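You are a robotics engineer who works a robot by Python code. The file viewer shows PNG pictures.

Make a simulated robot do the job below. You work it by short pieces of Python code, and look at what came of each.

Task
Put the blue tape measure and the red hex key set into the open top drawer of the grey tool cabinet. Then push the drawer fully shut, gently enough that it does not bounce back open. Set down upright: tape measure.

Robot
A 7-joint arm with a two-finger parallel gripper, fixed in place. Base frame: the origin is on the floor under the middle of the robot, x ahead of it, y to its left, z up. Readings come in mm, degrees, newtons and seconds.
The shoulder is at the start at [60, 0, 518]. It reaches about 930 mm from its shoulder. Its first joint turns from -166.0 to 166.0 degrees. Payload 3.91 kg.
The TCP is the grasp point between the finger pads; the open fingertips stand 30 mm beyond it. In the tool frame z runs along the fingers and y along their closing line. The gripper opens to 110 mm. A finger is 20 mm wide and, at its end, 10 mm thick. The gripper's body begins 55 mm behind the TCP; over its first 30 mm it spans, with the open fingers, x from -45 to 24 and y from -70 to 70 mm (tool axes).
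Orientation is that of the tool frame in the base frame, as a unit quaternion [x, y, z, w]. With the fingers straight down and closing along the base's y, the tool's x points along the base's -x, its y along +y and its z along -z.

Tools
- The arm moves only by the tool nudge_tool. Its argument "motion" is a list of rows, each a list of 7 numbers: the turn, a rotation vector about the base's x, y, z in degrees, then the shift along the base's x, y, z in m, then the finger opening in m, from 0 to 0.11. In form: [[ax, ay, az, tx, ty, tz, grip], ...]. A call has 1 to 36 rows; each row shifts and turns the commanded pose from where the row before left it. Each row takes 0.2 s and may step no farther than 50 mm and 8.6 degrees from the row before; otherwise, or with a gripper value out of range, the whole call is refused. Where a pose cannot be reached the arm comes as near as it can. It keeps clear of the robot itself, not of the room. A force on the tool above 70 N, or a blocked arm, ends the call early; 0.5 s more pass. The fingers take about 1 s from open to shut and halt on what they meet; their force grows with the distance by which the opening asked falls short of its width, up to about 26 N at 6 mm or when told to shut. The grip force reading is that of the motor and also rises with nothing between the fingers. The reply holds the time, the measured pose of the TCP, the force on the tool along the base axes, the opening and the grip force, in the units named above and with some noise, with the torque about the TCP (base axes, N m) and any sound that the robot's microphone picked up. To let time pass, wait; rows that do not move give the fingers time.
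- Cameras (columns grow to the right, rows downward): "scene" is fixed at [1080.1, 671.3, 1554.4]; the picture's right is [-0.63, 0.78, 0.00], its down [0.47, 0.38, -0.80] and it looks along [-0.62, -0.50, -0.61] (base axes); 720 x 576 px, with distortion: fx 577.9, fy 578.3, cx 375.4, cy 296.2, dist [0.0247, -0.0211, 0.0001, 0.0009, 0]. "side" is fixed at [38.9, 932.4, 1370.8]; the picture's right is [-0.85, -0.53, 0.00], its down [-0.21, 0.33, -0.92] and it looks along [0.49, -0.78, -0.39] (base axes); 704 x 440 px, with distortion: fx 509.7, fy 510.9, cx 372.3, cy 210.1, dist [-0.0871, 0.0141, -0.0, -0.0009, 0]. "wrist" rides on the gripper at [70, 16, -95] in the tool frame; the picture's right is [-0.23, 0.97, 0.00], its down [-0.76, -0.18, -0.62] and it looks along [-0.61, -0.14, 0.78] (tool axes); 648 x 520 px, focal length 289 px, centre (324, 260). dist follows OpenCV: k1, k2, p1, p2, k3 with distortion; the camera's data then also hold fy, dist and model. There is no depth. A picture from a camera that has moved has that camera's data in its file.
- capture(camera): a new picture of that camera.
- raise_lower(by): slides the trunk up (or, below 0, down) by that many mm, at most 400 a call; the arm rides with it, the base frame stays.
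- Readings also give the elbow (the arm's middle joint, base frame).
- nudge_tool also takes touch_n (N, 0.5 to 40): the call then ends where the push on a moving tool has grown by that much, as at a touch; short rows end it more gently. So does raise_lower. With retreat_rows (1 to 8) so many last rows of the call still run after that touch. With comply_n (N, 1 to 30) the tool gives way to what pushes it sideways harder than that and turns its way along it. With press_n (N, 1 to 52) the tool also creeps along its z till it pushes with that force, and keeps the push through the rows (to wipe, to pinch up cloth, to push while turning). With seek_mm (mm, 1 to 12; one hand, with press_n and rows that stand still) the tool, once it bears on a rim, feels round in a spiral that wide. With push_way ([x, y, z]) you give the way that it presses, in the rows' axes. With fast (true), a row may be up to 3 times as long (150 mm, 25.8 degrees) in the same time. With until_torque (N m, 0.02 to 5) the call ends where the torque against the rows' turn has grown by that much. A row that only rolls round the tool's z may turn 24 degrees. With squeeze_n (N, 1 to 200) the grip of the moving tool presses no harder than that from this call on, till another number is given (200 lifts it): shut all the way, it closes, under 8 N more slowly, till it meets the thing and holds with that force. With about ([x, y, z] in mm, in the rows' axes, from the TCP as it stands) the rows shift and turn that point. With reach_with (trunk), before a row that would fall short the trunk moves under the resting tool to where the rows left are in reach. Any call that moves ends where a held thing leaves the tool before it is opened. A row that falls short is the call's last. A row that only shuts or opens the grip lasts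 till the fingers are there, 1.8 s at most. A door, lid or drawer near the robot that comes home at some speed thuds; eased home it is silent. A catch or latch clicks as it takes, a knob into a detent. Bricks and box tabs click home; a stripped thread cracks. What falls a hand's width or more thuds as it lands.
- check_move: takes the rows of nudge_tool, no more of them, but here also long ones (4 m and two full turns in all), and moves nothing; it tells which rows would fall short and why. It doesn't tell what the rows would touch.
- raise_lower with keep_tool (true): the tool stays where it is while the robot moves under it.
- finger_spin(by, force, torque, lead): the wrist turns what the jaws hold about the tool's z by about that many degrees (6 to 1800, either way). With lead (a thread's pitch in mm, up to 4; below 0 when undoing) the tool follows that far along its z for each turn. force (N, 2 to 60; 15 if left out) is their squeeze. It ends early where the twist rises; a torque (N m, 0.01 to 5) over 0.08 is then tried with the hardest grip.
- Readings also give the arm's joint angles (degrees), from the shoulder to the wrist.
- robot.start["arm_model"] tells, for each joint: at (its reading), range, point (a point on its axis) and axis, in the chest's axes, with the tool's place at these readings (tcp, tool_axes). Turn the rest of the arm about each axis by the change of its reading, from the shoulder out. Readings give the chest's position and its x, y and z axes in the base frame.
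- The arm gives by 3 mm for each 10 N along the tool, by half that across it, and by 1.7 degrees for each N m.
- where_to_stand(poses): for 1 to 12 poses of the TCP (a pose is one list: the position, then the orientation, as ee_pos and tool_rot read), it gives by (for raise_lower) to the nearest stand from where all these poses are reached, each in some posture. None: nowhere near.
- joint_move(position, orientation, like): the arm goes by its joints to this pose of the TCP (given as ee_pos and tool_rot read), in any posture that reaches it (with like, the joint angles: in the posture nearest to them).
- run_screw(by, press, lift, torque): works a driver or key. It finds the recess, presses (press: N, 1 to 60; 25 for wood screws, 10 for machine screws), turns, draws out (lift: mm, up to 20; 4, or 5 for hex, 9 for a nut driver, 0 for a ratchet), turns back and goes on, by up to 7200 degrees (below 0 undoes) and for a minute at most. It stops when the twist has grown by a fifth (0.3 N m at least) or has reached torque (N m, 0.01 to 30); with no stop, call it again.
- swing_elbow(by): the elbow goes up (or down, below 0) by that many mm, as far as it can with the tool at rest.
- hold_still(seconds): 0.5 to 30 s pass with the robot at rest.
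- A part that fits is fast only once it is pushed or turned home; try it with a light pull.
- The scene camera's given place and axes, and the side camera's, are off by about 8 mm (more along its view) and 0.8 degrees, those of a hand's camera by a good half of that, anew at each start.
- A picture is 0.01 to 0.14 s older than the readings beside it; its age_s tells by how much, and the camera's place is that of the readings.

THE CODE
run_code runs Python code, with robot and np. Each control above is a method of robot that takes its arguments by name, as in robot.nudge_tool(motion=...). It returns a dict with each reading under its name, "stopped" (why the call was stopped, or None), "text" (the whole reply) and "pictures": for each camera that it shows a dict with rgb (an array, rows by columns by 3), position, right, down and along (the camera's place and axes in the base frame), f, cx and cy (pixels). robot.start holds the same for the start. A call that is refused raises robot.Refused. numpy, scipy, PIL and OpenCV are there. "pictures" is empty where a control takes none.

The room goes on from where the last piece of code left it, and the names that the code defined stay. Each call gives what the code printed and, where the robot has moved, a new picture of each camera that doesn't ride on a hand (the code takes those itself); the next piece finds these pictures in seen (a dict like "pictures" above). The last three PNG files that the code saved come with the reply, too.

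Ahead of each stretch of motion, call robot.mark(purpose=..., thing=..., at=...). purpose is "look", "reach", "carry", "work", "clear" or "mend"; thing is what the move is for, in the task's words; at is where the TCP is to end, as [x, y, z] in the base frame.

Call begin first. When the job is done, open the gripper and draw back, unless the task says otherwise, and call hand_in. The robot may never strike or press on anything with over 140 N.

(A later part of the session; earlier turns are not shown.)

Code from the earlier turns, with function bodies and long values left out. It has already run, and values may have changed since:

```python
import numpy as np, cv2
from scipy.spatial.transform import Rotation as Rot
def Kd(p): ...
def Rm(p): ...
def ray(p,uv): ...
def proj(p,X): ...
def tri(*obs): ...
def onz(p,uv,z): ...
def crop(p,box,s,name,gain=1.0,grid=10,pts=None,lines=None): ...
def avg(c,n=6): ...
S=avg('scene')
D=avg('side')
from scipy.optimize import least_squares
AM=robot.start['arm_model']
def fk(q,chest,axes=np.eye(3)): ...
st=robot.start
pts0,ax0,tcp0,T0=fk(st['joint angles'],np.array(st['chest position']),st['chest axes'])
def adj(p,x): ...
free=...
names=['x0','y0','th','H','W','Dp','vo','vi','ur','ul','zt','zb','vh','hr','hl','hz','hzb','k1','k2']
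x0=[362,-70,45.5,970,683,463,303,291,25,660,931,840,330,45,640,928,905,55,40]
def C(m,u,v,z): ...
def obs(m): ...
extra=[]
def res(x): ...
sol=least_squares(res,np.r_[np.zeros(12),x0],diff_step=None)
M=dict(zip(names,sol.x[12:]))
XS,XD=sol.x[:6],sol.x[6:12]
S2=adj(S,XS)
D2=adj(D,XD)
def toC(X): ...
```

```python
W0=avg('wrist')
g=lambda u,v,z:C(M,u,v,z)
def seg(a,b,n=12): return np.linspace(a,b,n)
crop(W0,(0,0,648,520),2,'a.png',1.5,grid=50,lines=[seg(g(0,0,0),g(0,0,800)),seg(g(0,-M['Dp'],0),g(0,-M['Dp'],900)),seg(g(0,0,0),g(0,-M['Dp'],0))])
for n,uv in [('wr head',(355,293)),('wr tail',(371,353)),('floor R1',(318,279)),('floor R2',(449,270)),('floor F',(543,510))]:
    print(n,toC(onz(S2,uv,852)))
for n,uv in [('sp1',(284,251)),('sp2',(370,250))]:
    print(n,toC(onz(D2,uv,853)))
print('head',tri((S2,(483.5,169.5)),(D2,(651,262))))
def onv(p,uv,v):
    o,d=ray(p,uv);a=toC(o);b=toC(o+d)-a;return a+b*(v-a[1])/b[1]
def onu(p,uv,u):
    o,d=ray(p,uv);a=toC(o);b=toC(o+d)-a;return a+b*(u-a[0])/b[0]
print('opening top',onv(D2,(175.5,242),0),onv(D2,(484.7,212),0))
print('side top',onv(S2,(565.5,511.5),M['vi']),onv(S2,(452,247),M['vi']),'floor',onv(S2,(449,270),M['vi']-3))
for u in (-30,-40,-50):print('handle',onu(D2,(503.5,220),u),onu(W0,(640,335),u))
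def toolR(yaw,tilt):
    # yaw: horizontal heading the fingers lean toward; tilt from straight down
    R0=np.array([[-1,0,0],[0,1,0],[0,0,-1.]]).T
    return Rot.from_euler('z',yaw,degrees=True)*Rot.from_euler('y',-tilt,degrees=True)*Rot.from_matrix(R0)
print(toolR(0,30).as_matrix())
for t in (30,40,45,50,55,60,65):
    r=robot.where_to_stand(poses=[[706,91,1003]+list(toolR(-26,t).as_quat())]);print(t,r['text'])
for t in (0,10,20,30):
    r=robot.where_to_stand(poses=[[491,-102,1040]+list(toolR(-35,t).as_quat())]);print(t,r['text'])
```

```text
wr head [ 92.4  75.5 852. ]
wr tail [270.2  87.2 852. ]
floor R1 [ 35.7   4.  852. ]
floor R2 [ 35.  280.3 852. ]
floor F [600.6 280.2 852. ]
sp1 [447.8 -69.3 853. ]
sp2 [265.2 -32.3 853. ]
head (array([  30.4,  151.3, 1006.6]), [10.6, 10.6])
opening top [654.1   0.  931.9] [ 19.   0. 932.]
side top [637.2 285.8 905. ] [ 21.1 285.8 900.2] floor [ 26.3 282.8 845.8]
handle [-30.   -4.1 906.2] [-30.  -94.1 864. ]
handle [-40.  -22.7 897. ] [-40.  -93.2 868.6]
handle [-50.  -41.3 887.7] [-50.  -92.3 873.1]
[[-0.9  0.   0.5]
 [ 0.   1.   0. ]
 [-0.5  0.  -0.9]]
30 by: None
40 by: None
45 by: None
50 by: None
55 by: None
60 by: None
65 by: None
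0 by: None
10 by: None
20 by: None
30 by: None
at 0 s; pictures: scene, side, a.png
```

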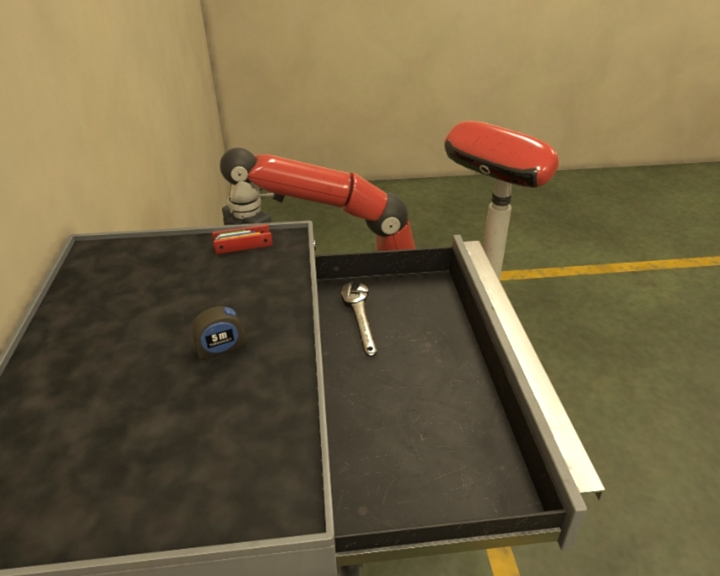

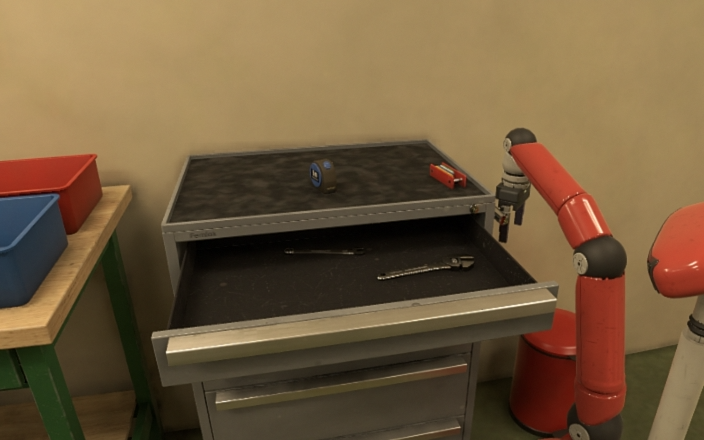

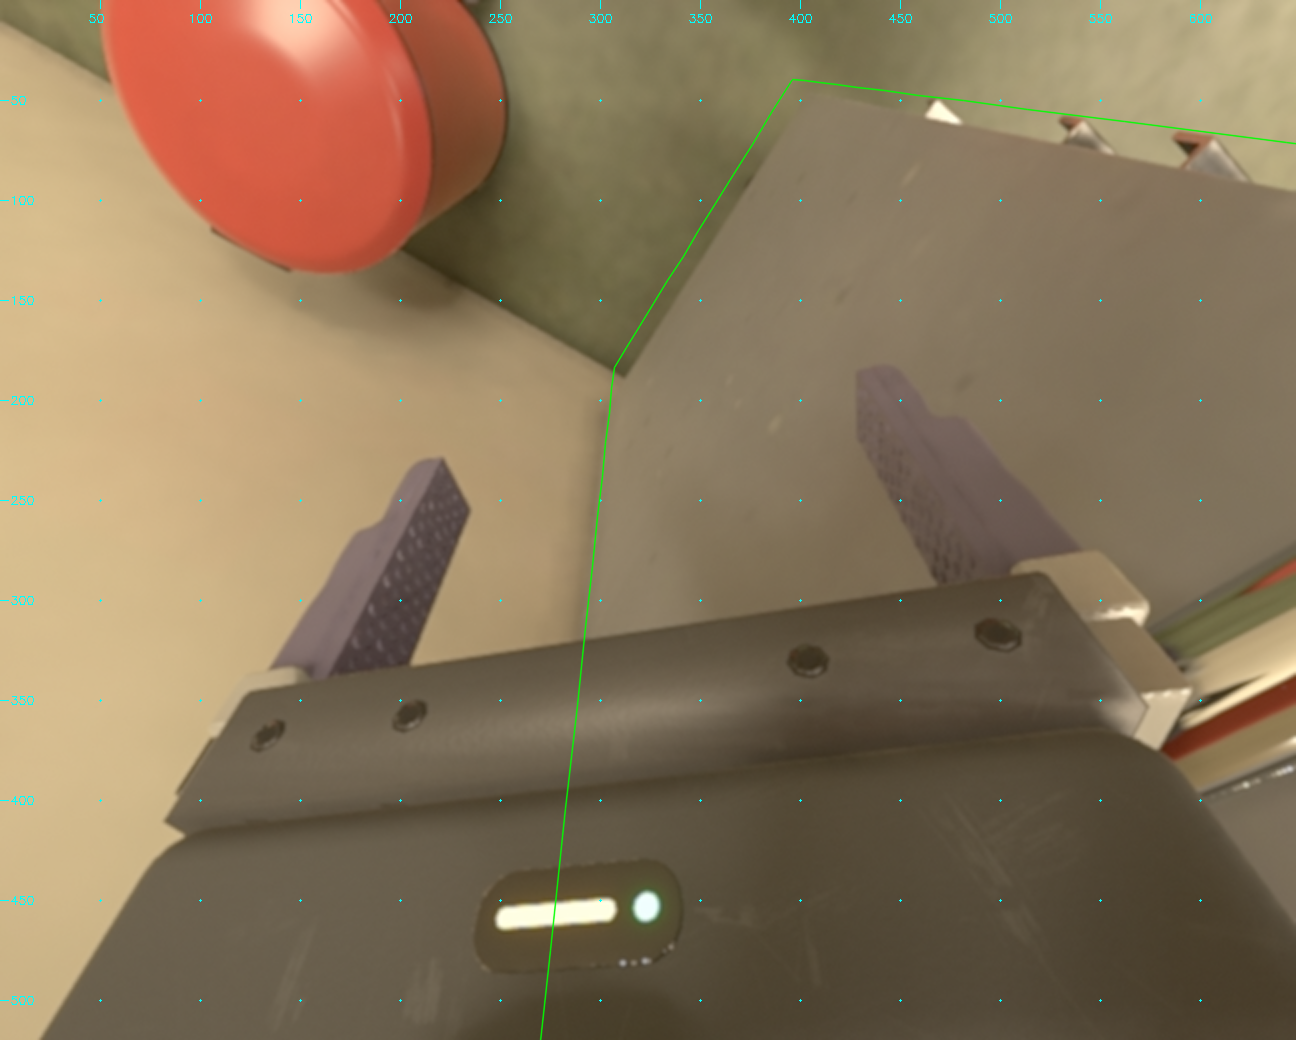

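```python
for uv in [(405,47.5),(312.5,188.5)]:
    X=onz(W0,uv,0);print(X,toC(X))
print(onu(W0,(648,96),0),onu(W0,(530,72),0),onu(W0,(405,47.5),0))
Rt=Rot.from_quat(st['tool_rot']).as_matrix();pt=np.array(st['ee_pos'])
tips=[pt+Rt@np.array([x,y,30]) for x in(-10,10) for y in (-65,-55,55,65)]
crop(W0,(170,160,510,300),4,'a.png',1.5,grid=20,pts=tips)
crop(S2,(0,100,720,576),2,'b.png',1.3,grid=50,pts=list(pts0)+[o[0] for o in obs(M)],lines=[seg(g(0,0,M['H']),g(M['W'],0,M['H']))])
crop(D2,(100,100,704,440),2,'c.png',1.3,grid=50,pts=list(pts0)+[o[0] for o in obs(M)],lines=[seg(g(0,0,0),g(0,0,M['H'])),seg(g(M['W'],0,0),g(M['W'],0,M['H']))])
print(robot.where_to_stand(poses=[list(st['ee_pos'])+list(st['tool_rot'])])['text'])
for z in (900,950,990):
  for t in (0,30,60,80):
    print(z,t,robot.where_to_stand(poses=[[491,-102,z]+[float(a) for a in toolR(-35,t).as_quat()]])['text'])
```

```text
[378.9 -27.6   0. ] [31.5 -0.9  0. ]
[ 701.1 -357.9    0. ] [  26.6 -462.2    0. ]
[  0.  -11.8 745.8] [  0.  -11.8 629.9] [  0.  -13.8 147.6]
by: 100.0
900 0 by: 100.0
900 30 by: 100.0
900 60 by: 0.0
900 80 by: 0.0
950 0 by: None
950 30 by: 100.0
950 60 by: 100.0
950 80 by: 0.0
990 0 by: None
990 30 by: 100.0
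990 60 by: 100.0
990 80 by: 0.0
at 0 s; pictures: scene, side, a.png, b.png, c.png
```

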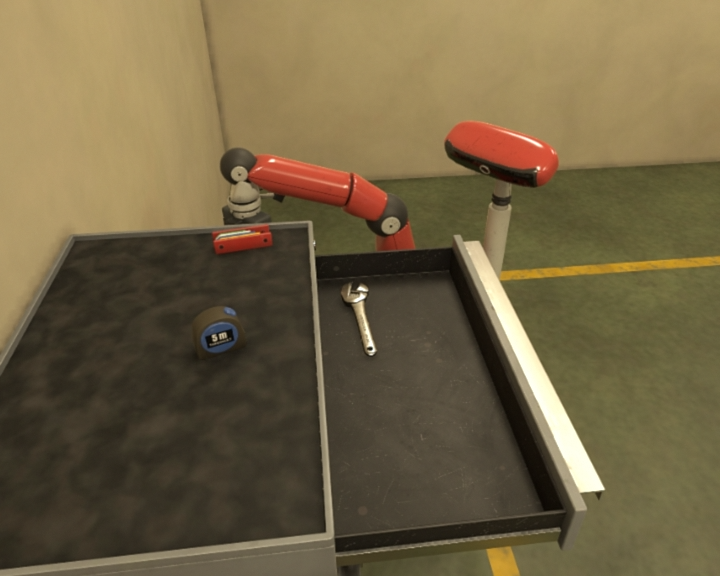

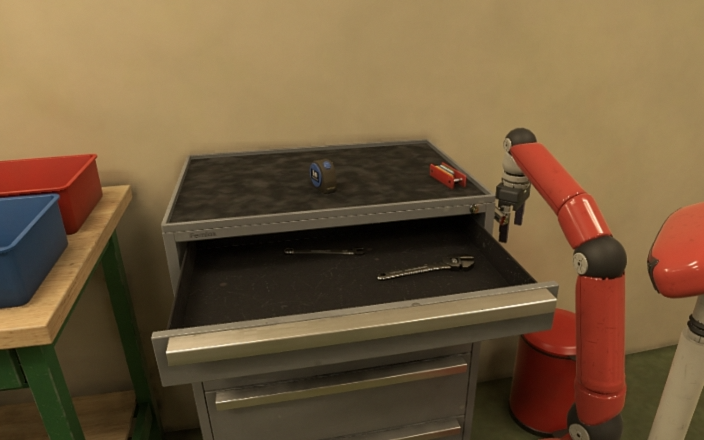

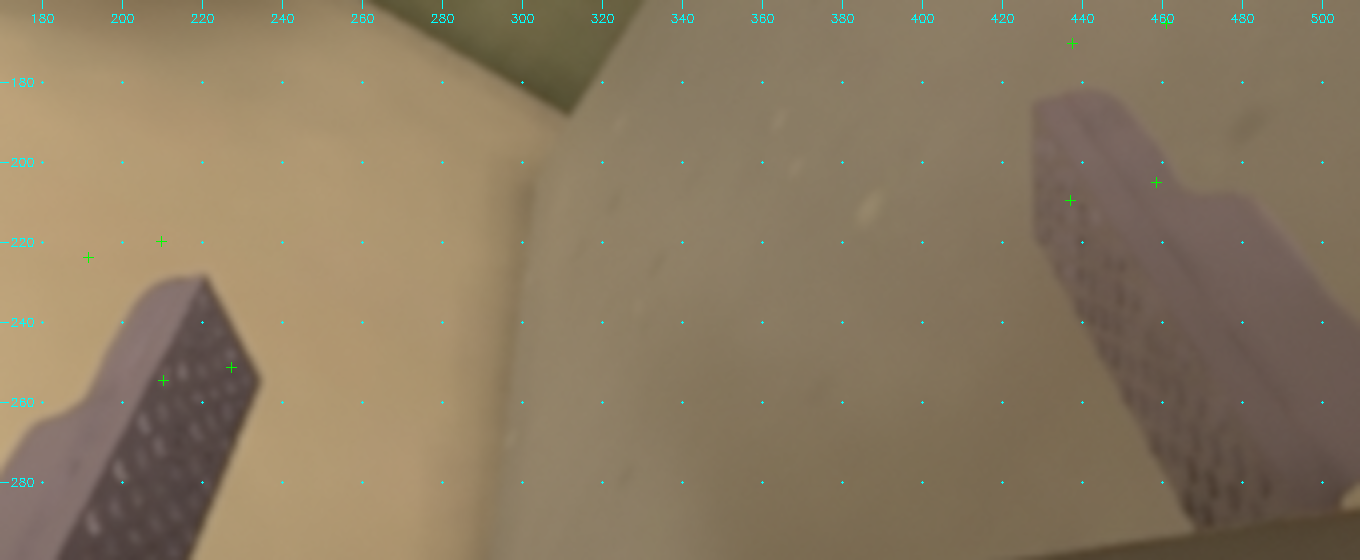

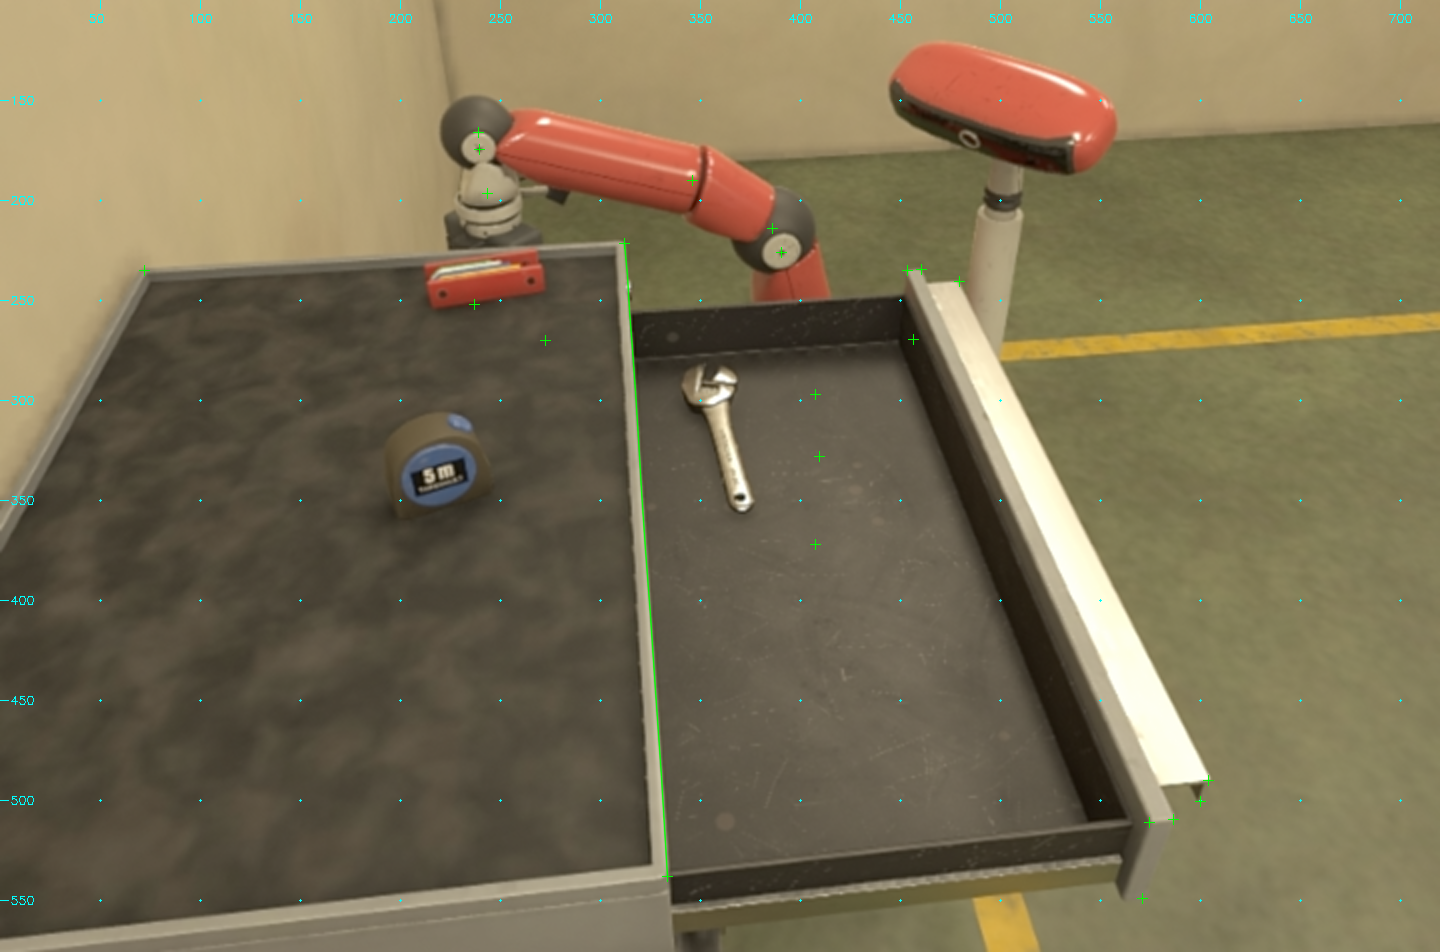

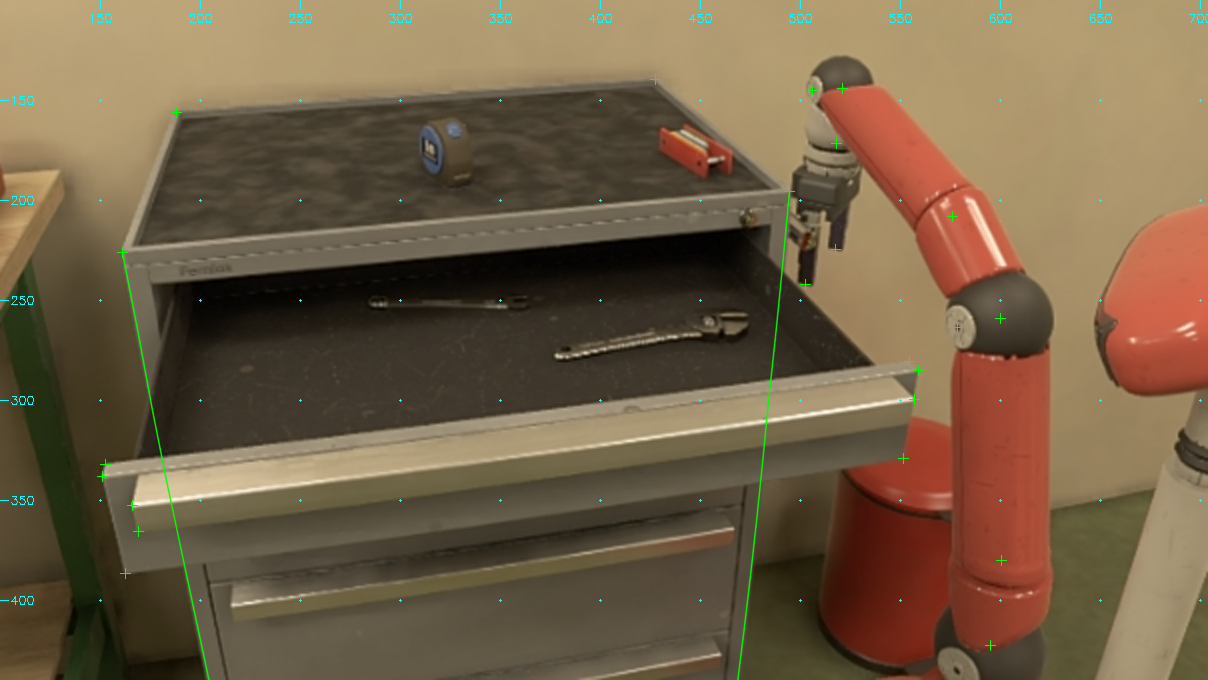

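```python
def adjW(p,x):
    # correction given in the camera's own axes
    q=dict(p);A=Rm(p);q['position']=p['position']+A.T@x[:3]
    B=Rot.from_rotvec(np.radians(x[3:6])).as_matrix()@A
    q['right'],q['down'],q['along']=B;return q
def dline(p,A,B,uv):
    a,b=proj(p,[A,B]);d=(b-a)/np.linalg.norm(b-a);e=np.array(uv)-a;return d[0]*e[1]-d[1]*e[0]
def res2(x):
    r=list(res(x[:31]));m=dict(zip(names,x[12:31]));xw=x[31:37];hw,zb,gap,zt=x[37:41]
    w=adjW(W0,xw)
    r+=list(xw[:3]/[3,3,7])+list(xw[3:]/.3)+[(hw-9)/1.5,(gap-54.85)/.5,(zt-30)/1]
    for (sx,sy),uv in [((1,-1),(221,228)),((-1,-1),(235,254.5)),((1,1),(427.5,185)),((-1,1),(428,218.5))]:
        r+=list((proj(w,pt+Rt@np.array([sx*hw,sy*gap,zt]))[0]-uv)/1.)
    for uv in [(405,47.5),(530,72),(648,96)]: r.append(dline(w,C(m,0,0,100),C(m,0,0,700),uv))
    r+=list(proj(w,C(m,0,0,zb))[0]-(405,47.5))
    r.append(dline(w,C(m,0,0,zb),C(m,0,-400,zb),(312.5,188.5)))
    return np.array(r)
sol2=least_squares(res2,np.r_[sol.x,np.zeros(6),9,130,55,30])
print(sol2.x[:12],sol2.x[31:],sol2.fun[-23:])
M=dict(zip(names,sol2.x[12:31]));print({k:round(float(v),1) for k,v in M.items()})
XS,XD,XW=sol2.x[:6],sol2.x[6:12],sol2.x[31:37]
S2=adj(S,XS);D2=adj(D,XD);W2=adjW(W0,XW)
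F={}
for k,(a,b) in free.items():
    X,e=tri((S2,a),(D2,b));F[k]=X;print(k,X,e,toC(X))
for u in (-30,-40,-50,-60):print('handle',onu(D2,(503.5,220),u),onu(W2,(640,281),u),onu(W2,(640,381),u))
print('hand',toC(pt),toC(pt+[10,75,45]),toC(pt+[45,70,55]))
crop(W0,(480,240,648,440),5,'a.png',1.3,grid=20)
```

```text
[-6.1 -4.7 -5.5  0.2  0.1 -0.8 -2.5  6.3 -1.9  0.4 -0.   0.1] [ -0.5  -2.  -12.7  -0.2  -0.1   0.2   9.4 113.1  54.7  30.1] [-0.2 -0.7 -1.8 -0.5 -0.3  0.8  0.3 -0.2  0.1 -0.2 -0.   0.1  0.5  0.1
  0.1 -0.1 -0.6  0.2 -0.3  0.1 -0.3 -0.3  0.5]
{'x0': 356.2, 'y0': -49.2, 'th': 44.8, 'H': 968.7, 'W': 675.2, 'Dp': 456.2, 'vo': 300.5, 'vi': 285.8, 'ur': 19.9, 'ul': 651.5, 'zt': 929.6, 'zb': 841.6, 'vh': 334.4, 'hr': 44.0, 'hl': 626.7, 'hz': 927.1, 'hzb': 904.8, 'k1': 52.1, 'k2': 40.8}
hx h1 [ 535.8 -109.7  974.6] [0.1, 0.1] [  84.7 -169.4  974.6]
hx h2 [469.  -63.7 974.2] [0.3, 0.3] [ 69.7 -89.7 974.2]
hx t1 [ 544.4 -117.7  988.3] [0.0, 0.0] [  85.2 -181.2  988.3]
hx t2 [458.  -58.2 987.8] [0.3, 0.3] [ 65.8 -78.1 987.8]
hx t3 [ 524.5 -146.3  988. ] [0.3, 0.3] [  50.9 -187.4  988. ]
hx t4 [438.1 -85.8 987.9] [0.5, 0.5] [ 32.3 -83.7 987.9]
hx b1 [ 544.7 -116.3  959.3] [0.2, 0.2] [  86.4 -180.4  959.3]
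hx b2 [458.6 -56.4 960.1] [0.1, 0.1] [ 67.5 -77.3 960.1]
tp1 [ 734.1   98.8 1005.9] [0.1, 0.1] [ 372.3 -161.5 1005.9]
tp2 [ 699.8  116.  1006.2] [0.5, 0.5] [ 360.2 -125.1 1006.2]
tp3 [699.3 115.3 983.1] [0.7, 0.7] [ 359.3 -125.2  983.1]
tp4 [734.3  98.5 983.4] [0.0, 0.0] [ 372.3 -161.8  983.4]
btn [ 686.7  100.1 1022.5] [0.3, 0.3] [ 339.6 -127.1 1022.5]
spot [734.2 382.8 851.4] [0.3, 0.3] [572.6  39.9 851.4]
handle [-30.   -3.9 906.3] [-30.  -73.1 853. ] [-30.  -95.9 882.5]
handle [-40.  -22.5 897. ] [-40.  -73.2 858.7] [-40.  -94.4 886.2]
handle [-50.  -41.1 887.8] [-50.  -73.2 864.5] [-50.  -92.9 889.8]
handle [-60.  -59.7 878.5] [-60.  -73.3 870.2] [-60.  -91.3 893.5]
hand [-129.1 -142.7  830.8] [-69.2 -96.6 875.8] [ -47.9 -124.8  885.8]
at 0 s; pictures: a.png
```

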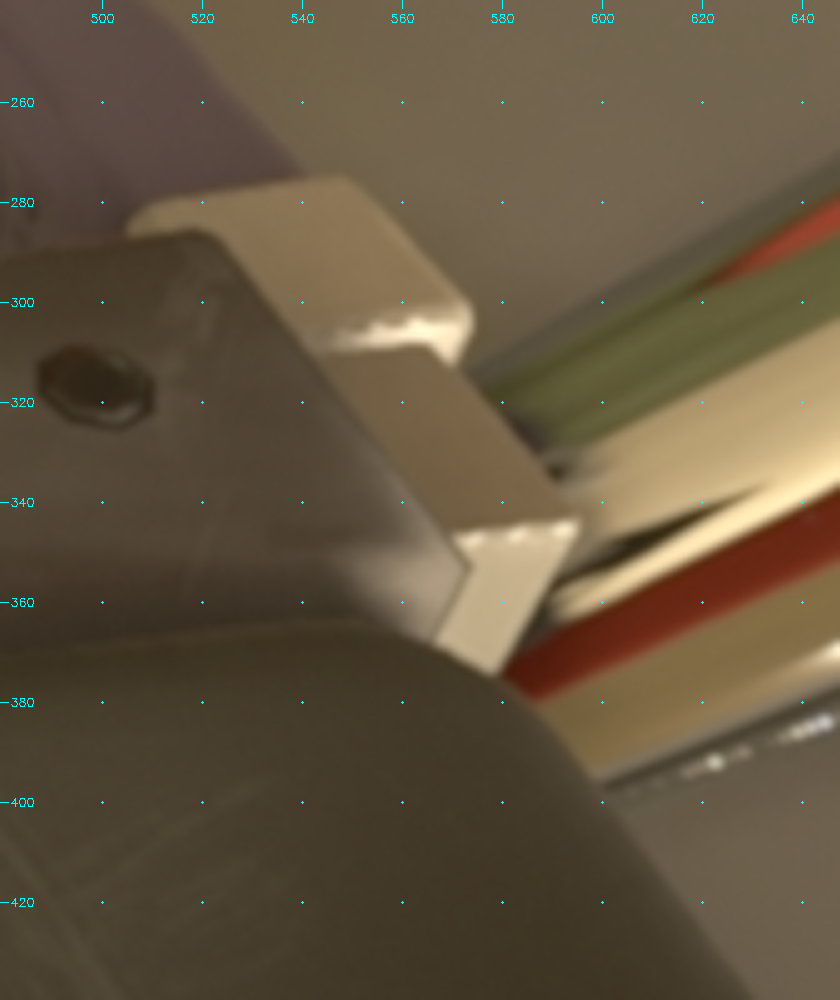

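```python
rng=np.array(AM['range'])
CH=np.array([0.4,0.6,517.2+117])
def TR(yaw,tilt):  # camera on the upper side
    return toolR(yaw,tilt)*Rot.from_euler('z',180,degrees=True)
def ikstep(q,p,R,ch=None,n=40):
    ch=CH if ch is None else ch
    q=np.array(q,float)
    for _ in range(n):
        pts,ax,t,T=fk(q,ch)
        e=np.r_[(p-t)/1000,(R*Rot.from_matrix(T).inv()).as_rotvec()*.3]
        if np.linalg.norm(e)<1e-4:break
        J=np.vstack([np.cross(ax,(t-pts)/1000).T,ax.T*.3])
        dq=J.T@np.linalg.solve(J@J.T+1e-4*np.eye(6),e)
        dq*=min(1,.15/np.abs(dq).max())
        q=np.clip(q+np.degrees(dq),rng[:,0],rng[:,1])
    return q,np.linalg.norm(e)*1000
def boxes(op=285.8):
    return {'cab':([0,-456,110],[675,0,959.5]),'rimR':([0,-456,950],[9,0,969]),'rimF':([0,-9,950],[675,0,969]),'bar':([-68,-410,868],[0,-45,893]),
    'floor':([20,0,835],[652,op,851]),'sideR':([20,0,835],[36,op,906]),'front':([20,op,841],[652,op+15,930]),'hand':([44,op+15,905],[627,op+49,927]),'wrench':([55,45,851],[280,105,865]),'hex':([32,-188,959],[87,-77,989])}
def bd(P,b):
    P=np.atleast_2d(toC(P));return np.linalg.norm(np.maximum(0,np.maximum(np.array(b[0])-P,P-np.array(b[1]))),axis=1).min()
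def clear(q,w=110,op=285.8,ch=None,skip=()):
    pts,ax,t,T=fk(q,CH if ch is None else ch)
    def bx(xs,ys,zs): return np.array([[x,y,z] for x in np.linspace(*xs,4) for y in np.linspace(*ys,7) for z in np.linspace(*zs,4)])@T.T+t
    L={'upper':(seg(pts[1],pts[3],20),55),'fore':(np.vstack([seg(pts[3],pts[4]),seg(pts[4],pts[5],20)]),46),'wrist':(seg(pts[5],t-T[:,2]*110),42),
       'body':(bx((-45,30),(-70,70),(-115,-55)),0),'cam':(t+T@[70,16,-100],25),'fing':(np.vstack([bx((-10,10),(s*w/2,s*(w/2+12)),(-55,30)) for s in(-1,1)]),0)}
    B={k:v for k,v in boxes(op).items() if k not in skip}
    out={}
    for k,(P,r) in L.items():
        d,n=min((bd(P,b)-r,n) for n,b in B.items());out[k]=f'{d:.0f}{n}'
    return out
def sim(q,way,n=10,**kw):
    _,_,p0,T=fk(q,CH);R0=Rot.from_matrix(T)
    for name,p,R in way:
        p=np.array(p,float);rv=(R*R0.inv()).as_rotvec();em=0
        for s in np.linspace(0,1,n+1)[1:]:
            q,e=ikstep(q,p0+(p-p0)*s,Rot.from_rotvec(rv*s)*R0);em=max(em,e)
        print(name,p,q,f'err {em:.1f} elb',fk(q,CH)[0][3],clear(q,**kw));p0,R0=p,R
    return q
tape=np.array([708.2,89.6,994.6]);hexc=np.mean([F['hx t%d'%i] for i in (1,2,3,4)],0)
print(hexc)
for tl in (55,62):
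  print('---',tl)
  zt=TR(-26,tl).as_matrix()[:,2]
  way=[('mid',[450,-110,1050],TR(-45,tl-5)),('pre',tape-90*zt,TR(-26,tl)),('grasp',tape-5*zt,TR(-26,tl)),('lift',tape-5*zt+[-20,10,35],TR(-26,tl)),
  ('over',g(430,130,1020),TR(15,tl)),('place',g(430,130,889),TR(15,tl)),('up',g(370,150,1010),TR(10,tl)),('prehex',[450,-75,1050],TR(-35,45)),('hex',[491,-102,992],TR(-35,45)),('lift',[480,-90,1030],TR(-35,45)),
  ('over',g(300,170,1010),TR(15,45)),('place',g(300,170,884),TR(15,45)),('up',g(280,190,990),TR(15,45)),('out',g(280,380,990),TR(15,50)),('push0',g(280,370,935),TR(15,50)),('push1',g(280,75,935),TR(15,50))]
  sim(st['joint angles'],way,w=70)
```

```text
[ 491.2 -102.   988. ]
--- 55
mid [ 450. -110. 1050.] [   0.7   -9.3    0.6   76.   -33.8   75.9 -138. ] err 0.1 elb [  36.6    1.3 1010.1] {'upper': '148floor', 'fore': '162rimF', 'wrist': '100hex', 'body': '73hex', 'cam': '156hex', 'fing': '34hex'}
pre [ 641.9  121.9 1046.2] [ -17.9   25.5   14.9   34.7  -49.1   82.6 -135.4] err 0.0 elb [241.6  69.8 956.7] {'upper': '-15sideR', 'fore': '8sideR', 'wrist': '98rimF', 'body': '72rimF', 'cam': '170rimF', 'fing': '61cab'}
grasp [704.5  91.4 997.5] [ -12.4   30.4   14.8   36.1  -47.3   74.6 -135.4] err 0.1 elb [273.5  57.8 939. ] {'upper': '-33sideR', 'fore': '-13sideR', 'wrist': '59cab', 'body': '33cab', 'cam': '128cab', 'fing': '13cab'}
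lift [ 684.5  101.4 1032.5] [ -16.4   34.3   14.7   21.8  -48.4   83.2 -141.2] err 0.1 elb [288.3  78.1 923.4] {'upper': '-54sideR', 'fore': '-28sideR', 'wrist': '88rimF', 'body': '64rimF', 'cam': '163cab', 'fing': '48cab'}
over [ 569.5  346.1 1020. ] [ -23.6   19.3   28.9   51.4  -39.1   64.2 -146.2] err 0.1 elb [194.3  79.6 977. ] {'upper': '14sideR', 'fore': '38sideR', 'wrist': '147front', 'body': '104front', 'cam': '190rimF', 'fing': '84rimF'}
place [569.5 346.1 889. ] [ -20.5   12.7   25.4   82.5  -44.    42.1 -130.6] err 0.0 elb [162.3  56.4 992.3] {'upper': '50sideR', 'fore': '59sideR', 'wrist': '59floor', 'body': '33floor', 'cam': '116rimF', 'fing': '13floor'}
up [ 512.9  318.  1010. ] [ -21.9    7.7   27.6   68.1  -38.9   61.9 -137.2] err 0.0 elb [ 130.7   48.3 1001. ] {'upper': '75sideR', 'fore': '87front', 'wrist': '124front', 'body': '84front', 'cam': '199rimF', 'fing': '99rimF'}
prehex [ 450.  -75. 1050.] [   0.4   -9.3    1.5   73.5  -25.    78.1 -147.1] err 0.0 elb [  36.8    1.7 1010.1] {'upper': '148floor', 'fore': '175rimF', 'wrist': '113hex', 'body': '88rimF', 'cam': '157hex', 'fing': '33hex'}
hex [ 491. -102.  992.] [   1.8   -7.4   -1.5   82.5  -24.1   66.5 -146.4] err 0.1 elb [  48.8   -0.1 1010.7] {'upper': '144floor', 'fore': '116rimF', 'wrist': '41hex', 'body': '17hex', 'cam': '98hex', 'fing': '3hex'}
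lift [ 480.  -90. 1030.] [   1.1   -6.5   -0.3   74.7  -24.1   73.6 -147.6] err 0.0 elb [  54.8    0.5 1010.8] {'upper': '142floor', 'fore': '148rimF', 'wrist': '83hex', 'body': '55hex', 'cam': '136hex', 'fing': '14hex'}
over [ 449.1  282.8 1010. ] [ -19.9   -0.7   24.1   72.2  -21.3   68.8 -150.4] err 0.0 elb [  82.5   25.4 1009.3] {'upper': '115sideR', 'fore': '120front', 'wrist': '134front', 'body': '89front', 'cam': '207rimF', 'fing': '97front'}
place [449.1 282.8 884. ] [ -18.6   -6.    23.2   98.8  -22.9   47.8 -142.9] err 0.0 elb [  50.7   13.5 1010.5] {'upper': '138sideR', 'fore': '62front', 'wrist': '41front', 'body': '3front', 'cam': '115front', 'fing': '5floor'}
up [420.8 282.9 990. ] [ -20.    -5.6   24.4   80.4  -20.4   65.6 -147.9] err 0.0 elb [  52.3   14.7 1010.5] {'upper': '137sideR', 'fore': '120front', 'wrist': '107front', 'body': '67front', 'cam': '181front', 'fing': '70front'}
out [286.9 417.6 990. ] [ -35.2    3.9   47.1   74.2  -48.2   81.3 -115.3] err 0.0 elb [  85.2   52.9 1006.3] {'upper': '97front', 'fore': '100front', 'wrist': '118hand', 'body': '67hand', 'cam': '162hand', 'fing': '36hand'}
push0 [293.9 410.6 935. ] [ -32.1   -0.5   44.8   87.1  -45.1   71.1 -111.4] err 0.1 elb [  65.1   35.8 1009.2] {'upper': '119front', 'fore': '92hand', 'wrist': '68hand', 'body': '13hand', 'cam': '106hand', 'fing': '0hand'}
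push1 [501.9 201.4 935. ] [ -19.8   -7.6    7.8   94.6  -12.7   44.5 -162. ] err 0.0 elb [  46.4    1.3 1010.6] {'upper': '145floor', 'fore': '108sideR', 'wrist': '81rimF', 'body': '34rimF', 'cam': '89rimF', 'fing': '20cab'}
--- 62
mid [ 450. -110. 1050.] [  -1.6  -12.3    0.5   82.5  -40.9   69.4 -132.6] err 0.1 elb [  16.6   -0.2 1008.3] {'upper': '156floor', 'fore': '154rimF', 'wrist': '93hex', 'body': '66hex', 'cam': '151hex', 'fing': '36hex'}
pre [ 636.8  124.4 1036.9] [ -16.2   18.    15.9   52.6  -55.1   72.  -125.4] err 0.0 elb [201.3  52.6 979.4] {'upper': '26sideR', 'fore': '48sideR', 'wrist': '79rimF', 'body': '54rimF', 'cam': '153rimF', 'fing': '54cab'}
grasp [704.2  91.5 996.9] [ -11.5   25.    14.9   49.2  -53.9   65.2 -126.9] err 0.1 elb [245.3  48.3 958.5] {'upper': '-4sideR', 'fore': '14sideR', 'wrist': '47cab', 'body': '23cab', 'cam': '121cab', 'fing': '14cab'}
lift [ 684.2  101.5 1031.9] [ -13.8   25.4   15.6   42.   -53.8   71.1 -130.9] err 0.1 elb [245.4  56.7 957.1] {'upper': '-10sideR', 'fore': '10sideR', 'wrist': '75rimF', 'body': '56rimF', 'cam': '156cab', 'fing': '49cab'}
over [ 569.5  346.1 1020. ] [ -20.7   15.    29.8   61.3  -43.8   53.7 -139.9] err 0.0 elb [173.4  63.9 987.7] {'upper': '38sideR', 'fore': '61sideR', 'wrist': '136front', 'body': '97front', 'cam': '190rimF', 'fing': '83rimF'}
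place [569.5 346.1 889. ] [ -20.8   10.7   24.7   88.4  -56.    35.2 -118.5] err 0.0 elb [150.4  52.2 996.2] {'upper': '60sideR', 'fore': '40front', 'wrist': '44front', 'body': '24floor', 'cam': '122rimF', 'fing': '15floor'}
up [ 512.9  318.  1010. ] [ -20.9    4.5   27.8   75.5  -44.9   53.4 -130.9] err 0.0 elb [ 111.8   39.5 1005.2] {'upper': '91sideR', 'fore': '92front', 'wrist': '112front', 'body': '77front', 'cam': '197front', 'fing': '100rimF'}
prehex [ 450.  -75. 1050.] [  -0.7   -9.3    0.6   73.5  -25.3   78.2 -146.9] err 0.0 elb [  36.8    0.7 1010.1] {'upper': '149floor', 'fore': '175rimF', 'wrist': '113hex', 'body': '88rimF', 'cam': '157hex', 'fing': '33hex'}
hex [ 491. -102.  992.] [   0.7   -7.4   -2.4   82.5  -24.3   66.6 -146.3] err 0.1 elb [  48.7   -0.9 1010.7] {'upper': '145floor', 'fore': '116rimF', 'wrist': '41hex', 'body': '17hex', 'cam': '98hex', 'fing': '3hex'}
lift [ 480.  -90. 1030.] [  -0.    -6.5   -1.2   74.7  -24.3   73.6 -147.5] err 0.0 elb [  54.8   -0.2 1010.8] {'upper': '142floor', 'fore': '148rimF', 'wrist': '83hex', 'body': '55hex', 'cam': '136hex', 'fing': '14hex'}
over [ 449.1  282.8 1010. ] [ -20.9   -0.7   23.1   72.2  -21.3   68.8 -150.3] err 0.0 elb [  82.5   25.4 1009.4] {'upper': '115sideR', 'fore': '120front', 'wrist': '134front', 'body': '89front', 'cam': '207rimF', 'fing': '97front'}
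place [449.1 282.8 884. ] [ -19.7   -5.9   22.3   98.8  -23.1   47.9 -142.7] err 0.0 elb [  51.1   12.9 1010.5] {'upper': '138sideR', 'fore': '62front', 'wrist': '41front', 'body': '3front', 'cam': '115front', 'fing': '5floor'}
up [420.8 282.9 990. ] [ -21.1   -5.5   23.5   80.4  -20.6   65.6 -147.8] err 0.0 elb [  52.8   14.3 1010.5] {'upper': '137sideR', 'fore': '120front', 'wrist': '107front', 'body': '67front', 'cam': '181front', 'fing': '70front'}
out [286.9 417.6 990. ] [ -36.2    3.8   45.9   74.2  -48.    81.2 -115.4] err 0.0 elb [  84.7   52.9 1006.4] {'upper': '97front', 'fore': '100front', 'wrist': '118hand', 'body': '67hand', 'cam': '162hand', 'fing': '36hand'}
push0 [293.9 410.6 935. ] [ -33.3   -0.5   43.7   87.1  -45.2   71.2 -111.4] err 0.1 elb [  65.2   35.8 1009.2] {'upper': '119front', 'fore': '92hand', 'wrist': '68hand', 'body': '13hand', 'cam': '106hand', 'fing': '0hand'}
push1 [501.9 201.4 935. ] [ -20.8   -7.6    6.9   94.6  -12.9   44.6 -161.8] err 0.0 elb [  46.7    0.7 1010.6] {'upper': '145floor', 'fore': '108sideR', 'wrist': '81rimF', 'body': '34rimF', 'cam': '89rimF', 'fing': '20cab'}
at 0 s; pictures: none, as the robot has not moved
```

```python
from scipy.interpolate import PchipInterpolator, CubicSpline
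def HR(h,t,r=180):  # heading, tilt, roll about the tool's z
    return toolR(h,t)*Rot.from_euler('z',-r,degrees=True)
def plan(keys,vmax=40,wmax=7.5,ramp=3,n=None):
    # keys: [x,y,z,heading,tilt,roll,grip mm]; a smooth curve through them with eased ends
    K=np.array(keys,float);Rs=[HR(*k[3:6]) for k in K]
    d=[max(np.hypot(np.linalg.norm(K[i+1,:3]-K[i,:3])/vmax,np.degrees((Rs[i+1]*Rs[i].inv()).magnitude())/wmax),1e-3) for i in range(len(K)-1)]
    t=np.r_[0,np.cumsum(d)];f=PchipInterpolator(t,K)
    tt=np.linspace(0,t[-1],300);Q=f(tt);Rq=Rot.concatenate([HR(*k[3:6]) for k in Q])
    a=np.linalg.norm(np.diff(Q[:,:3],axis=0),axis=1)/vmax;b=np.degrees((Rq[1:]*Rq[:-1].inv()).magnitude())/wmax
    s=np.r_[0,np.cumsum((a**4+b**4)**.25+1e-9)]
    N=n or int(np.ceil(s[-1]+ramp))
    w=np.minimum(1,np.minimum(np.arange(1,N+1),np.arange(N,0,-1))/(ramp+1));c=np.r_[0,np.cumsum(w)]/w.sum()*s[-1]
    return f(np.interp(c,s,tt))
def rows_of(Q,p0=None,R0=None):
    rows=[];p=Q[0,:3] if p0 is None else np.array(p0);R=HR(*Q[0,3:6]) if R0 is None else R0
    for k in Q[1:]:
        R1=HR(*k[3:6]);rows.append([float(x) for x in np.r_[np.degrees((R1*R.inv()).as_rotvec()),(k[:3]-p)/1000,np.clip(k[6],0,110)/1000]]);p,R=k[:3],R1
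    return rows
def simQ(q,Q,every=2,**kw):
    for i,k in enumerate(Q):
        q,e=ikstep(q,k[:3],HR(*k[3:6]))
        if i%every==0 or i==len(Q)-1: print(i,k.round(0),q.round(0),f'e{e:.1f}',' '.join(f'{a}:{b}' for a,b in clear(q,w=max(k[6],kw.get('wmin',0)),**{a:b for a,b in kw.items() if a!='wmin'}).items()))
    return q
np.set_printoptions(precision=1,suppress=True,linewidth=200)
TL=72;zt=HR(-26,TL).as_matrix()[:,2]
G=tape+[0,0,4]-8*zt;PRE=G-80*zt+[0,0,5]
Q1=plan([[365.3,-241.5,947.8,-26,0,26,110],[395,-215,1030,-30,25,85,100],[480,-70,1070,-30,55,150,85],[*PRE,-26,TL,180,80]])
print((HR(*Q1[0,3:6])*Rot.from_quat(st['tool_rot']).inv()).magnitude())
q=simQ(st['joint angles'],Q1)
q=simQ(q,plan([[*PRE,-26,TL,180,80],[*G,-26,TL,180,80]]))
print(fk(q,CH)[0][3])
PL=g(430,115,851+G[2]-959.5)
q=simQ(q,plan([[*G,-26,TL,180,40],[*(G+[-15,8,30]),-26,TL,180,40],[*g(385,30,1040),-5,TL,180,40],[*(PL+[0,0,100]),15,TL,180,40],[*PL,15,TL,180,40]]))
```

```text
0.0028284252391303703
0 [ 365. -242.  948.  -26.    0.   26.  110.] [ 24.   6. -17.  65.   2. 109. -40.] e0.0 upper:128sideR fore:146rimF wrist:115rimR body:59rimR cam:159bar fing:26bar
2 [ 367. -241.  957.  -27.    2.   32.  109.] [ 24.   6. -16.  64.   2. 109. -45.] e0.0 upper:129sideR fore:151rimF wrist:120rimR body:66rimR cam:167bar fing:34bar
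4 [ 371. -238.  978.  -28.    8.   45.  107.] [ 25.   4. -15.  62.   3. 107. -56.] e0.0 upper:130sideR fore:161sideR wrist:132rimR body:81rimR cam:182rimR fing:52bar
6 [ 378. -232. 1000.  -29.   14.   59.  105.] [ 24.   3. -14.  60.   3. 104. -67.] e0.0 upper:132sideR fore:164sideR wrist:141rimR body:94rimR cam:192rimR fing:68bar
8 [ 387. -223. 1018.  -30.   20.   73.  102.] [ 23.   1. -13.  60.   2. 100. -79.] e0.0 upper:134sideR fore:167sideR wrist:147rimR body:101rimR cam:197rimR fing:80bar
10 [ 397. -213. 1032.  -30.   26.   87.  100.] [ 21.  -1. -11.  61.   1.  94. -90.] e0.0 upper:137sideR fore:171sideR wrist:148rimR body:104rimR cam:198rimR fing:84rimR
12 [ 408. -197. 1043.  -30.   32.  101.   97.] [ 19.  -4.  -9.  64.  -2.  88. -99.] e0.0 upper:140floor fore:172front wrist:145rimR body:101rimR cam:193rimR fing:77rimR
14 [ 422. -172. 1053.  -30.   38.  114.   93.] [  16.   -7.   -6.   67.   -6.   82. -108.] e0.0 upper:144floor fore:174front wrist:134hex body:94rimR cam:185rimR fing:63rimR
16 [ 439. -141. 1062.  -30.   44.  128.   90.] [  13.   -9.   -2.   70.  -11.   76. -114.] e0.0 upper:146floor fore:177front wrist:123hex body:84rimR cam:176hex fing:50rimR
18 [ 460. -103. 1068.  -30.   50.  141.   87.] [  10.  -10.    4.   73.  -18.   70. -118.] e0.0 upper:147floor fore:177rimF wrist:116hex body:75rimR cam:163hex fing:40hex
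20 [ 488.  -58. 1070.  -30.   57.  153.   84.] [   8.   -9.   10.   76.  -28.   65. -120.] e0.0 upper:144floor fore:168front wrist:114hex body:71hex cam:158hex fing:36hex
22 [ 528.   -4. 1063.  -29.   62.  164.   83.] [   5.   -5.   18.   76.  -41.   62. -117.] e0.0 upper:132sideR fore:149front wrist:103rimF body:65hex cam:155hex fing:45hex
24 [ 573.   53. 1051.  -28.   67.  172.   81.] [   1.    2.   24.   74.  -54.   62. -114.] e0.0 upper:107sideR fore:125sideR wrist:84rimF body:57rimF cam:158rimF fing:64cab
26 [ 615.  104. 1037.  -27.   71.  178.   80.] [  -4.   10.   28.   69.  -66.   64. -112.] e0.0 upper:73sideR fore:90sideR wrist:66rimF body:44rimF cam:142rimF fing:56cab
28 [ 633.  126. 1031.  -26.   72.  180.   80.] [  -7.   14.   28.   67.  -71.   65. -112.] e0.0 upper:54sideR fore:72sideR wrist:58rimF body:36rimF cam:134rimF fing:53cab
0 [ 633.  126. 1031.  -26.   72.  180.   80.] [  -7.   14.   28.   67.  -71.   65. -112.] e0.0 upper:54sideR fore:72sideR wrist:58rimF body:36rimF cam:134rimF fing:53cab
2 [ 650.  118. 1023.  -26.   72.  180.   80.] [  -6.   15.   28.   66.  -71.   64. -112.] e0.0 upper:47sideR fore:64sideR wrist:47rimF body:29rimF cam:128rimF fing:45cab
4 [ 684.  101. 1009.  -26.   72.  180.   80.] [  -5.   19.   27.   63.  -72.   61. -113.] e0.0 upper:31sideR fore:48sideR wrist:33rimF body:23cab cam:121rimF fing:30cab
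6 [ 701.   93. 1001.  -26.   72.  180.   80.] [  -4.   21.   26.   61.  -72.   59. -113.] e0.1 upper:22sideR fore:39sideR wrist:32rimF body:16cab cam:114cab fing:23cab
[226.   29.7 970.9]
0 [ 701.   93. 1001.  -26.   72.  180.   40.] [  -4.   21.   26.   61.  -72.   59. -113.] e0.1 upper:22sideR fore:39sideR wrist:32rimF body:16cab cam:114cab fing:23cab
2 [ 691.   98. 1026.  -26.   72.  180.   40.] [  -5.   21.   27.   57.  -71.   62. -117.] e0.0 upper:21sideR fore:39sideR wrist:52rimF body:41cab cam:139cab fing:48cab
4 [ 653.  145. 1037.  -21.   72.  180.   40.] [  -8.   17.   29.   62.  -70.   63. -116.] e0.0 upper:39sideR fore:58sideR wrist:63rimF body:42rimF cam:141rimF fing:59cab
6 [ 623.  207. 1040.  -11.   72.  180.   40.] [  -9.   14.   33.   66.  -67.   59. -118.] e0.0 upper:52sideR fore:71sideR wrist:90rimF body:46rimF cam:149rimF fing:52rimF
8 [ 600.  267. 1037.   -0.   72.  180.   40.] [ -10.   12.   36.   68.  -64.   53. -121.] e0.0 upper:58sideR fore:77sideR wrist:121rimF body:66rimF cam:165rimF fing:51rimF
10 [ 584.  321. 1014.   12.   72.  180.   40.] [  -9.   11.   39.   74.  -60.   43. -123.] e0.0 upper:63sideR fore:78sideR wrist:124front body:82rimF cam:167rimF fing:67rimF
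12 [580. 335. 948.  15.  72. 180.  40.] [  -9.   10.   36.   86.  -69.   33. -111.] e0.0 upper:71sideR fore:64front wrist:68front body:50front cam:133rimF fing:72cab
14 [580. 335. 902.  15.  72. 180.  40.] [-11.  10.  34.  94. -80.  30. -98.] e0.0 upper:69sideR fore:36front wrist:40front body:25floor cam:116rimF fing:32floor
15 [580. 335. 893.  15.  72. 180.  40.] [-11.  10.  34.  95. -82.  30. -95.] e0.0 upper:69sideR fore:32front wrist:34floor body:16floor cam:114floor fing:23floor
at 0 s; pictures: none, as the robot has not moved
```

```python
robot.mark(purpose='reach',thing='blue tape measure',at=[float(x) for x in G])
r=robot.raise_lower(by=116)
print(r['text'])
def state(r): return np.array(r['ee_pos']),Rot.from_quat(r['tool_rot'])
p,R=state(r)
Q1=plan([[*p,-26,0,26,110],[395,-215,1030,-30,25,85,100],[480,-70,1070,-30,55,150,85],[*PRE,-26,TL,180,80]])
rows=rows_of(Q1,p,R)
print(len(rows),robot.check_move(motion=rows))
```

```text
time_s: 2.0
ee_pos: [365.2, -241.2, 946.3]
tool_rot: [-0.001, 1.0, 0.0, -0.001]
force: [0.0, 0.2, 0.2]
torque: [0.0, 0.02, 0.04]
width: 109.7
gripper_force: 0.0
joint angles: [24.1, 5.9, -16.6, 65.3, 1.7, 109.1, -40.1]
elbow: [125.9, -40.1, 1000.9]
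trunk travel left (down, up): [-189.0, 1.0]
chest position: [0.3, -1.0, 634.3]
chest axes: [[1.0, 0.0, -0.0011], [0.0, 1.0, 0.0], [0.0011, 0.0, 1.0]]
28 {'stopped': None, 'text': 'every row is in reach', 'every row is in reach': '', 'pictures': {}}
at 2 s; pictures: scene, side
```

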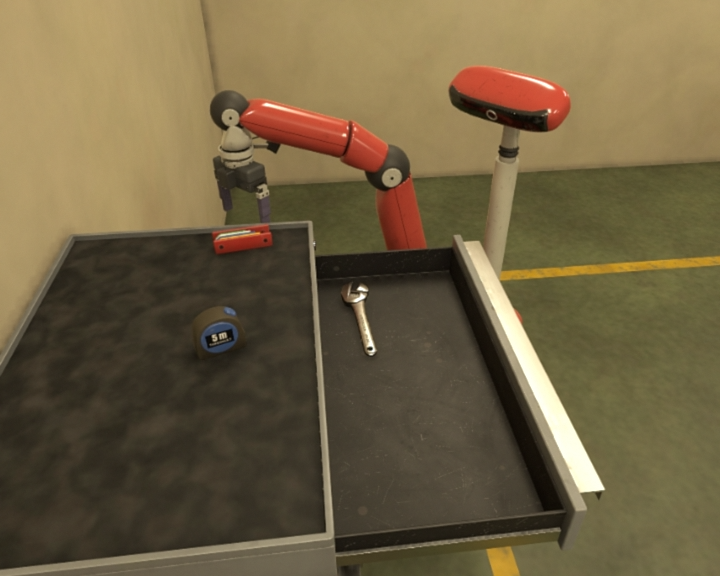

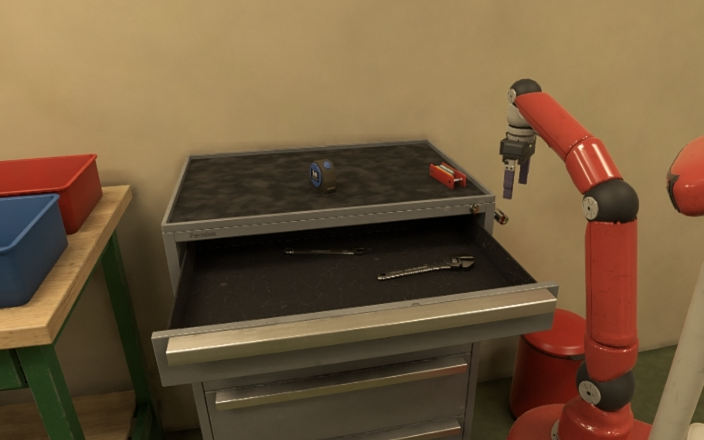

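```python
S_1=avg('scene',4);D_1=avg('side',4);r_1=r
CH=np.array([0.4,0,633.5])
PRE=G-120*zt
Q1=plan([[*p,-26,0,26,110],[392,-212,1030,-30,25,85,100],[468,-65,1070,-30,55,150,85],[*PRE,-26,TL,180,80]])
q=simQ(r['joint angles'],Q1,every=4)
rows=rows_of(Q1,p,R)
c=robot.check_move(motion=rows);print(c['text'])
if 'every row' in c['text']:
    r=robot.nudge_tool(motion=rows);print(r['text'])
    print(clear(r['joint angles'],80,ch=np.array(r['chest position'])))
```

```text
0 [ 365. -241.  946.  -26.    0.   26.  110.] [ 24.   6. -17.  65.   2. 109. -40.] e0.0 upper:128sideR fore:146rimF wrist:114rimR body:58rimR cam:158bar fing:24bar
4 [ 370. -238.  977.  -28.    8.   44.  107.] [ 24.   4. -15.  62.   3. 107. -55.] e0.0 upper:131sideR fore:161rimF wrist:131rimR body:80rimR cam:181rimR fing:51bar
8 [ 385. -221. 1018.  -30.   20.   73.  102.] [ 23.   1. -13.  60.   2. 100. -78.] e0.0 upper:135sideR fore:168sideR wrist:147rimR body:101rimR cam:197rimR fing:79bar
12 [ 403. -193. 1043.  -30.   32.  100.   97.] [ 19.  -5.  -9.  65.  -2.  88. -99.] e0.0 upper:142floor fore:174front wrist:145rimR body:101rimR cam:194rimR fing:77rimR
16 [ 431. -138. 1062.  -30.   44.  127.   90.] [  13.  -10.   -2.   71.  -11.   76. -113.] e0.0 upper:149floor fore:180front wrist:126hex body:86rimR cam:178hex fing:52rimR
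20 [ 474.  -54. 1070.  -30.   56.  153.   85.] [   8.  -11.   11.   77.  -28.   66. -119.] e0.0 upper:149floor fore:171front wrist:120rimF body:71rimF cam:159hex fing:36hex
24 [ 547.   64. 1055.  -28.   67.  172.   81.] [   2.   -1.   27.   76.  -54.   64. -113.] e0.0 upper:118sideR fore:130front wrist:94rimF body:57rimF cam:162rimF fing:68cab
28 [ 599.  143. 1038.  -26.   72.  180.   80.] [  -6.   11.   33.   70.  -71.   69. -110.] e0.0 upper:68sideR fore:85sideR wrist:79rimF body:44rimF cam:144rimF fing:60rimF
every row is in reach
time_s: 9.2
ee_pos: [598.2, 142.8, 1039.8]
tool_rot: [0.789, -0.181, 0.572, 0.132]
force: [0.2, 0.0, -0.5]
torque: [0.0, 0.01, -0.03]
width: 79.0
gripper_force: 0.0
joint angles: [-7.7, 9.8, 30.0, 69.9, -70.0, 68.1, -110.8]
elbow: [151.3, 34.1, 999.2]
joints allow a turn about the tool's z of: [280.0, -60.0]
trunk travel left (down, up): [-189.0, 1.0]
chest position: [1.2, 1.3, 634.5]
chest axes: [[1.0, 0.0, -0.0016], [0.0, 1.0, -0.002], [0.0016, 0.002, 1.0]]
{'upper': '70sideR', 'fore': '88sideR', 'wrist': '82rimF', 'body': '47rimF', 'cam': '148rimF', 'fing': '63rimF'}
at 9 s; pictures: scene, side
```

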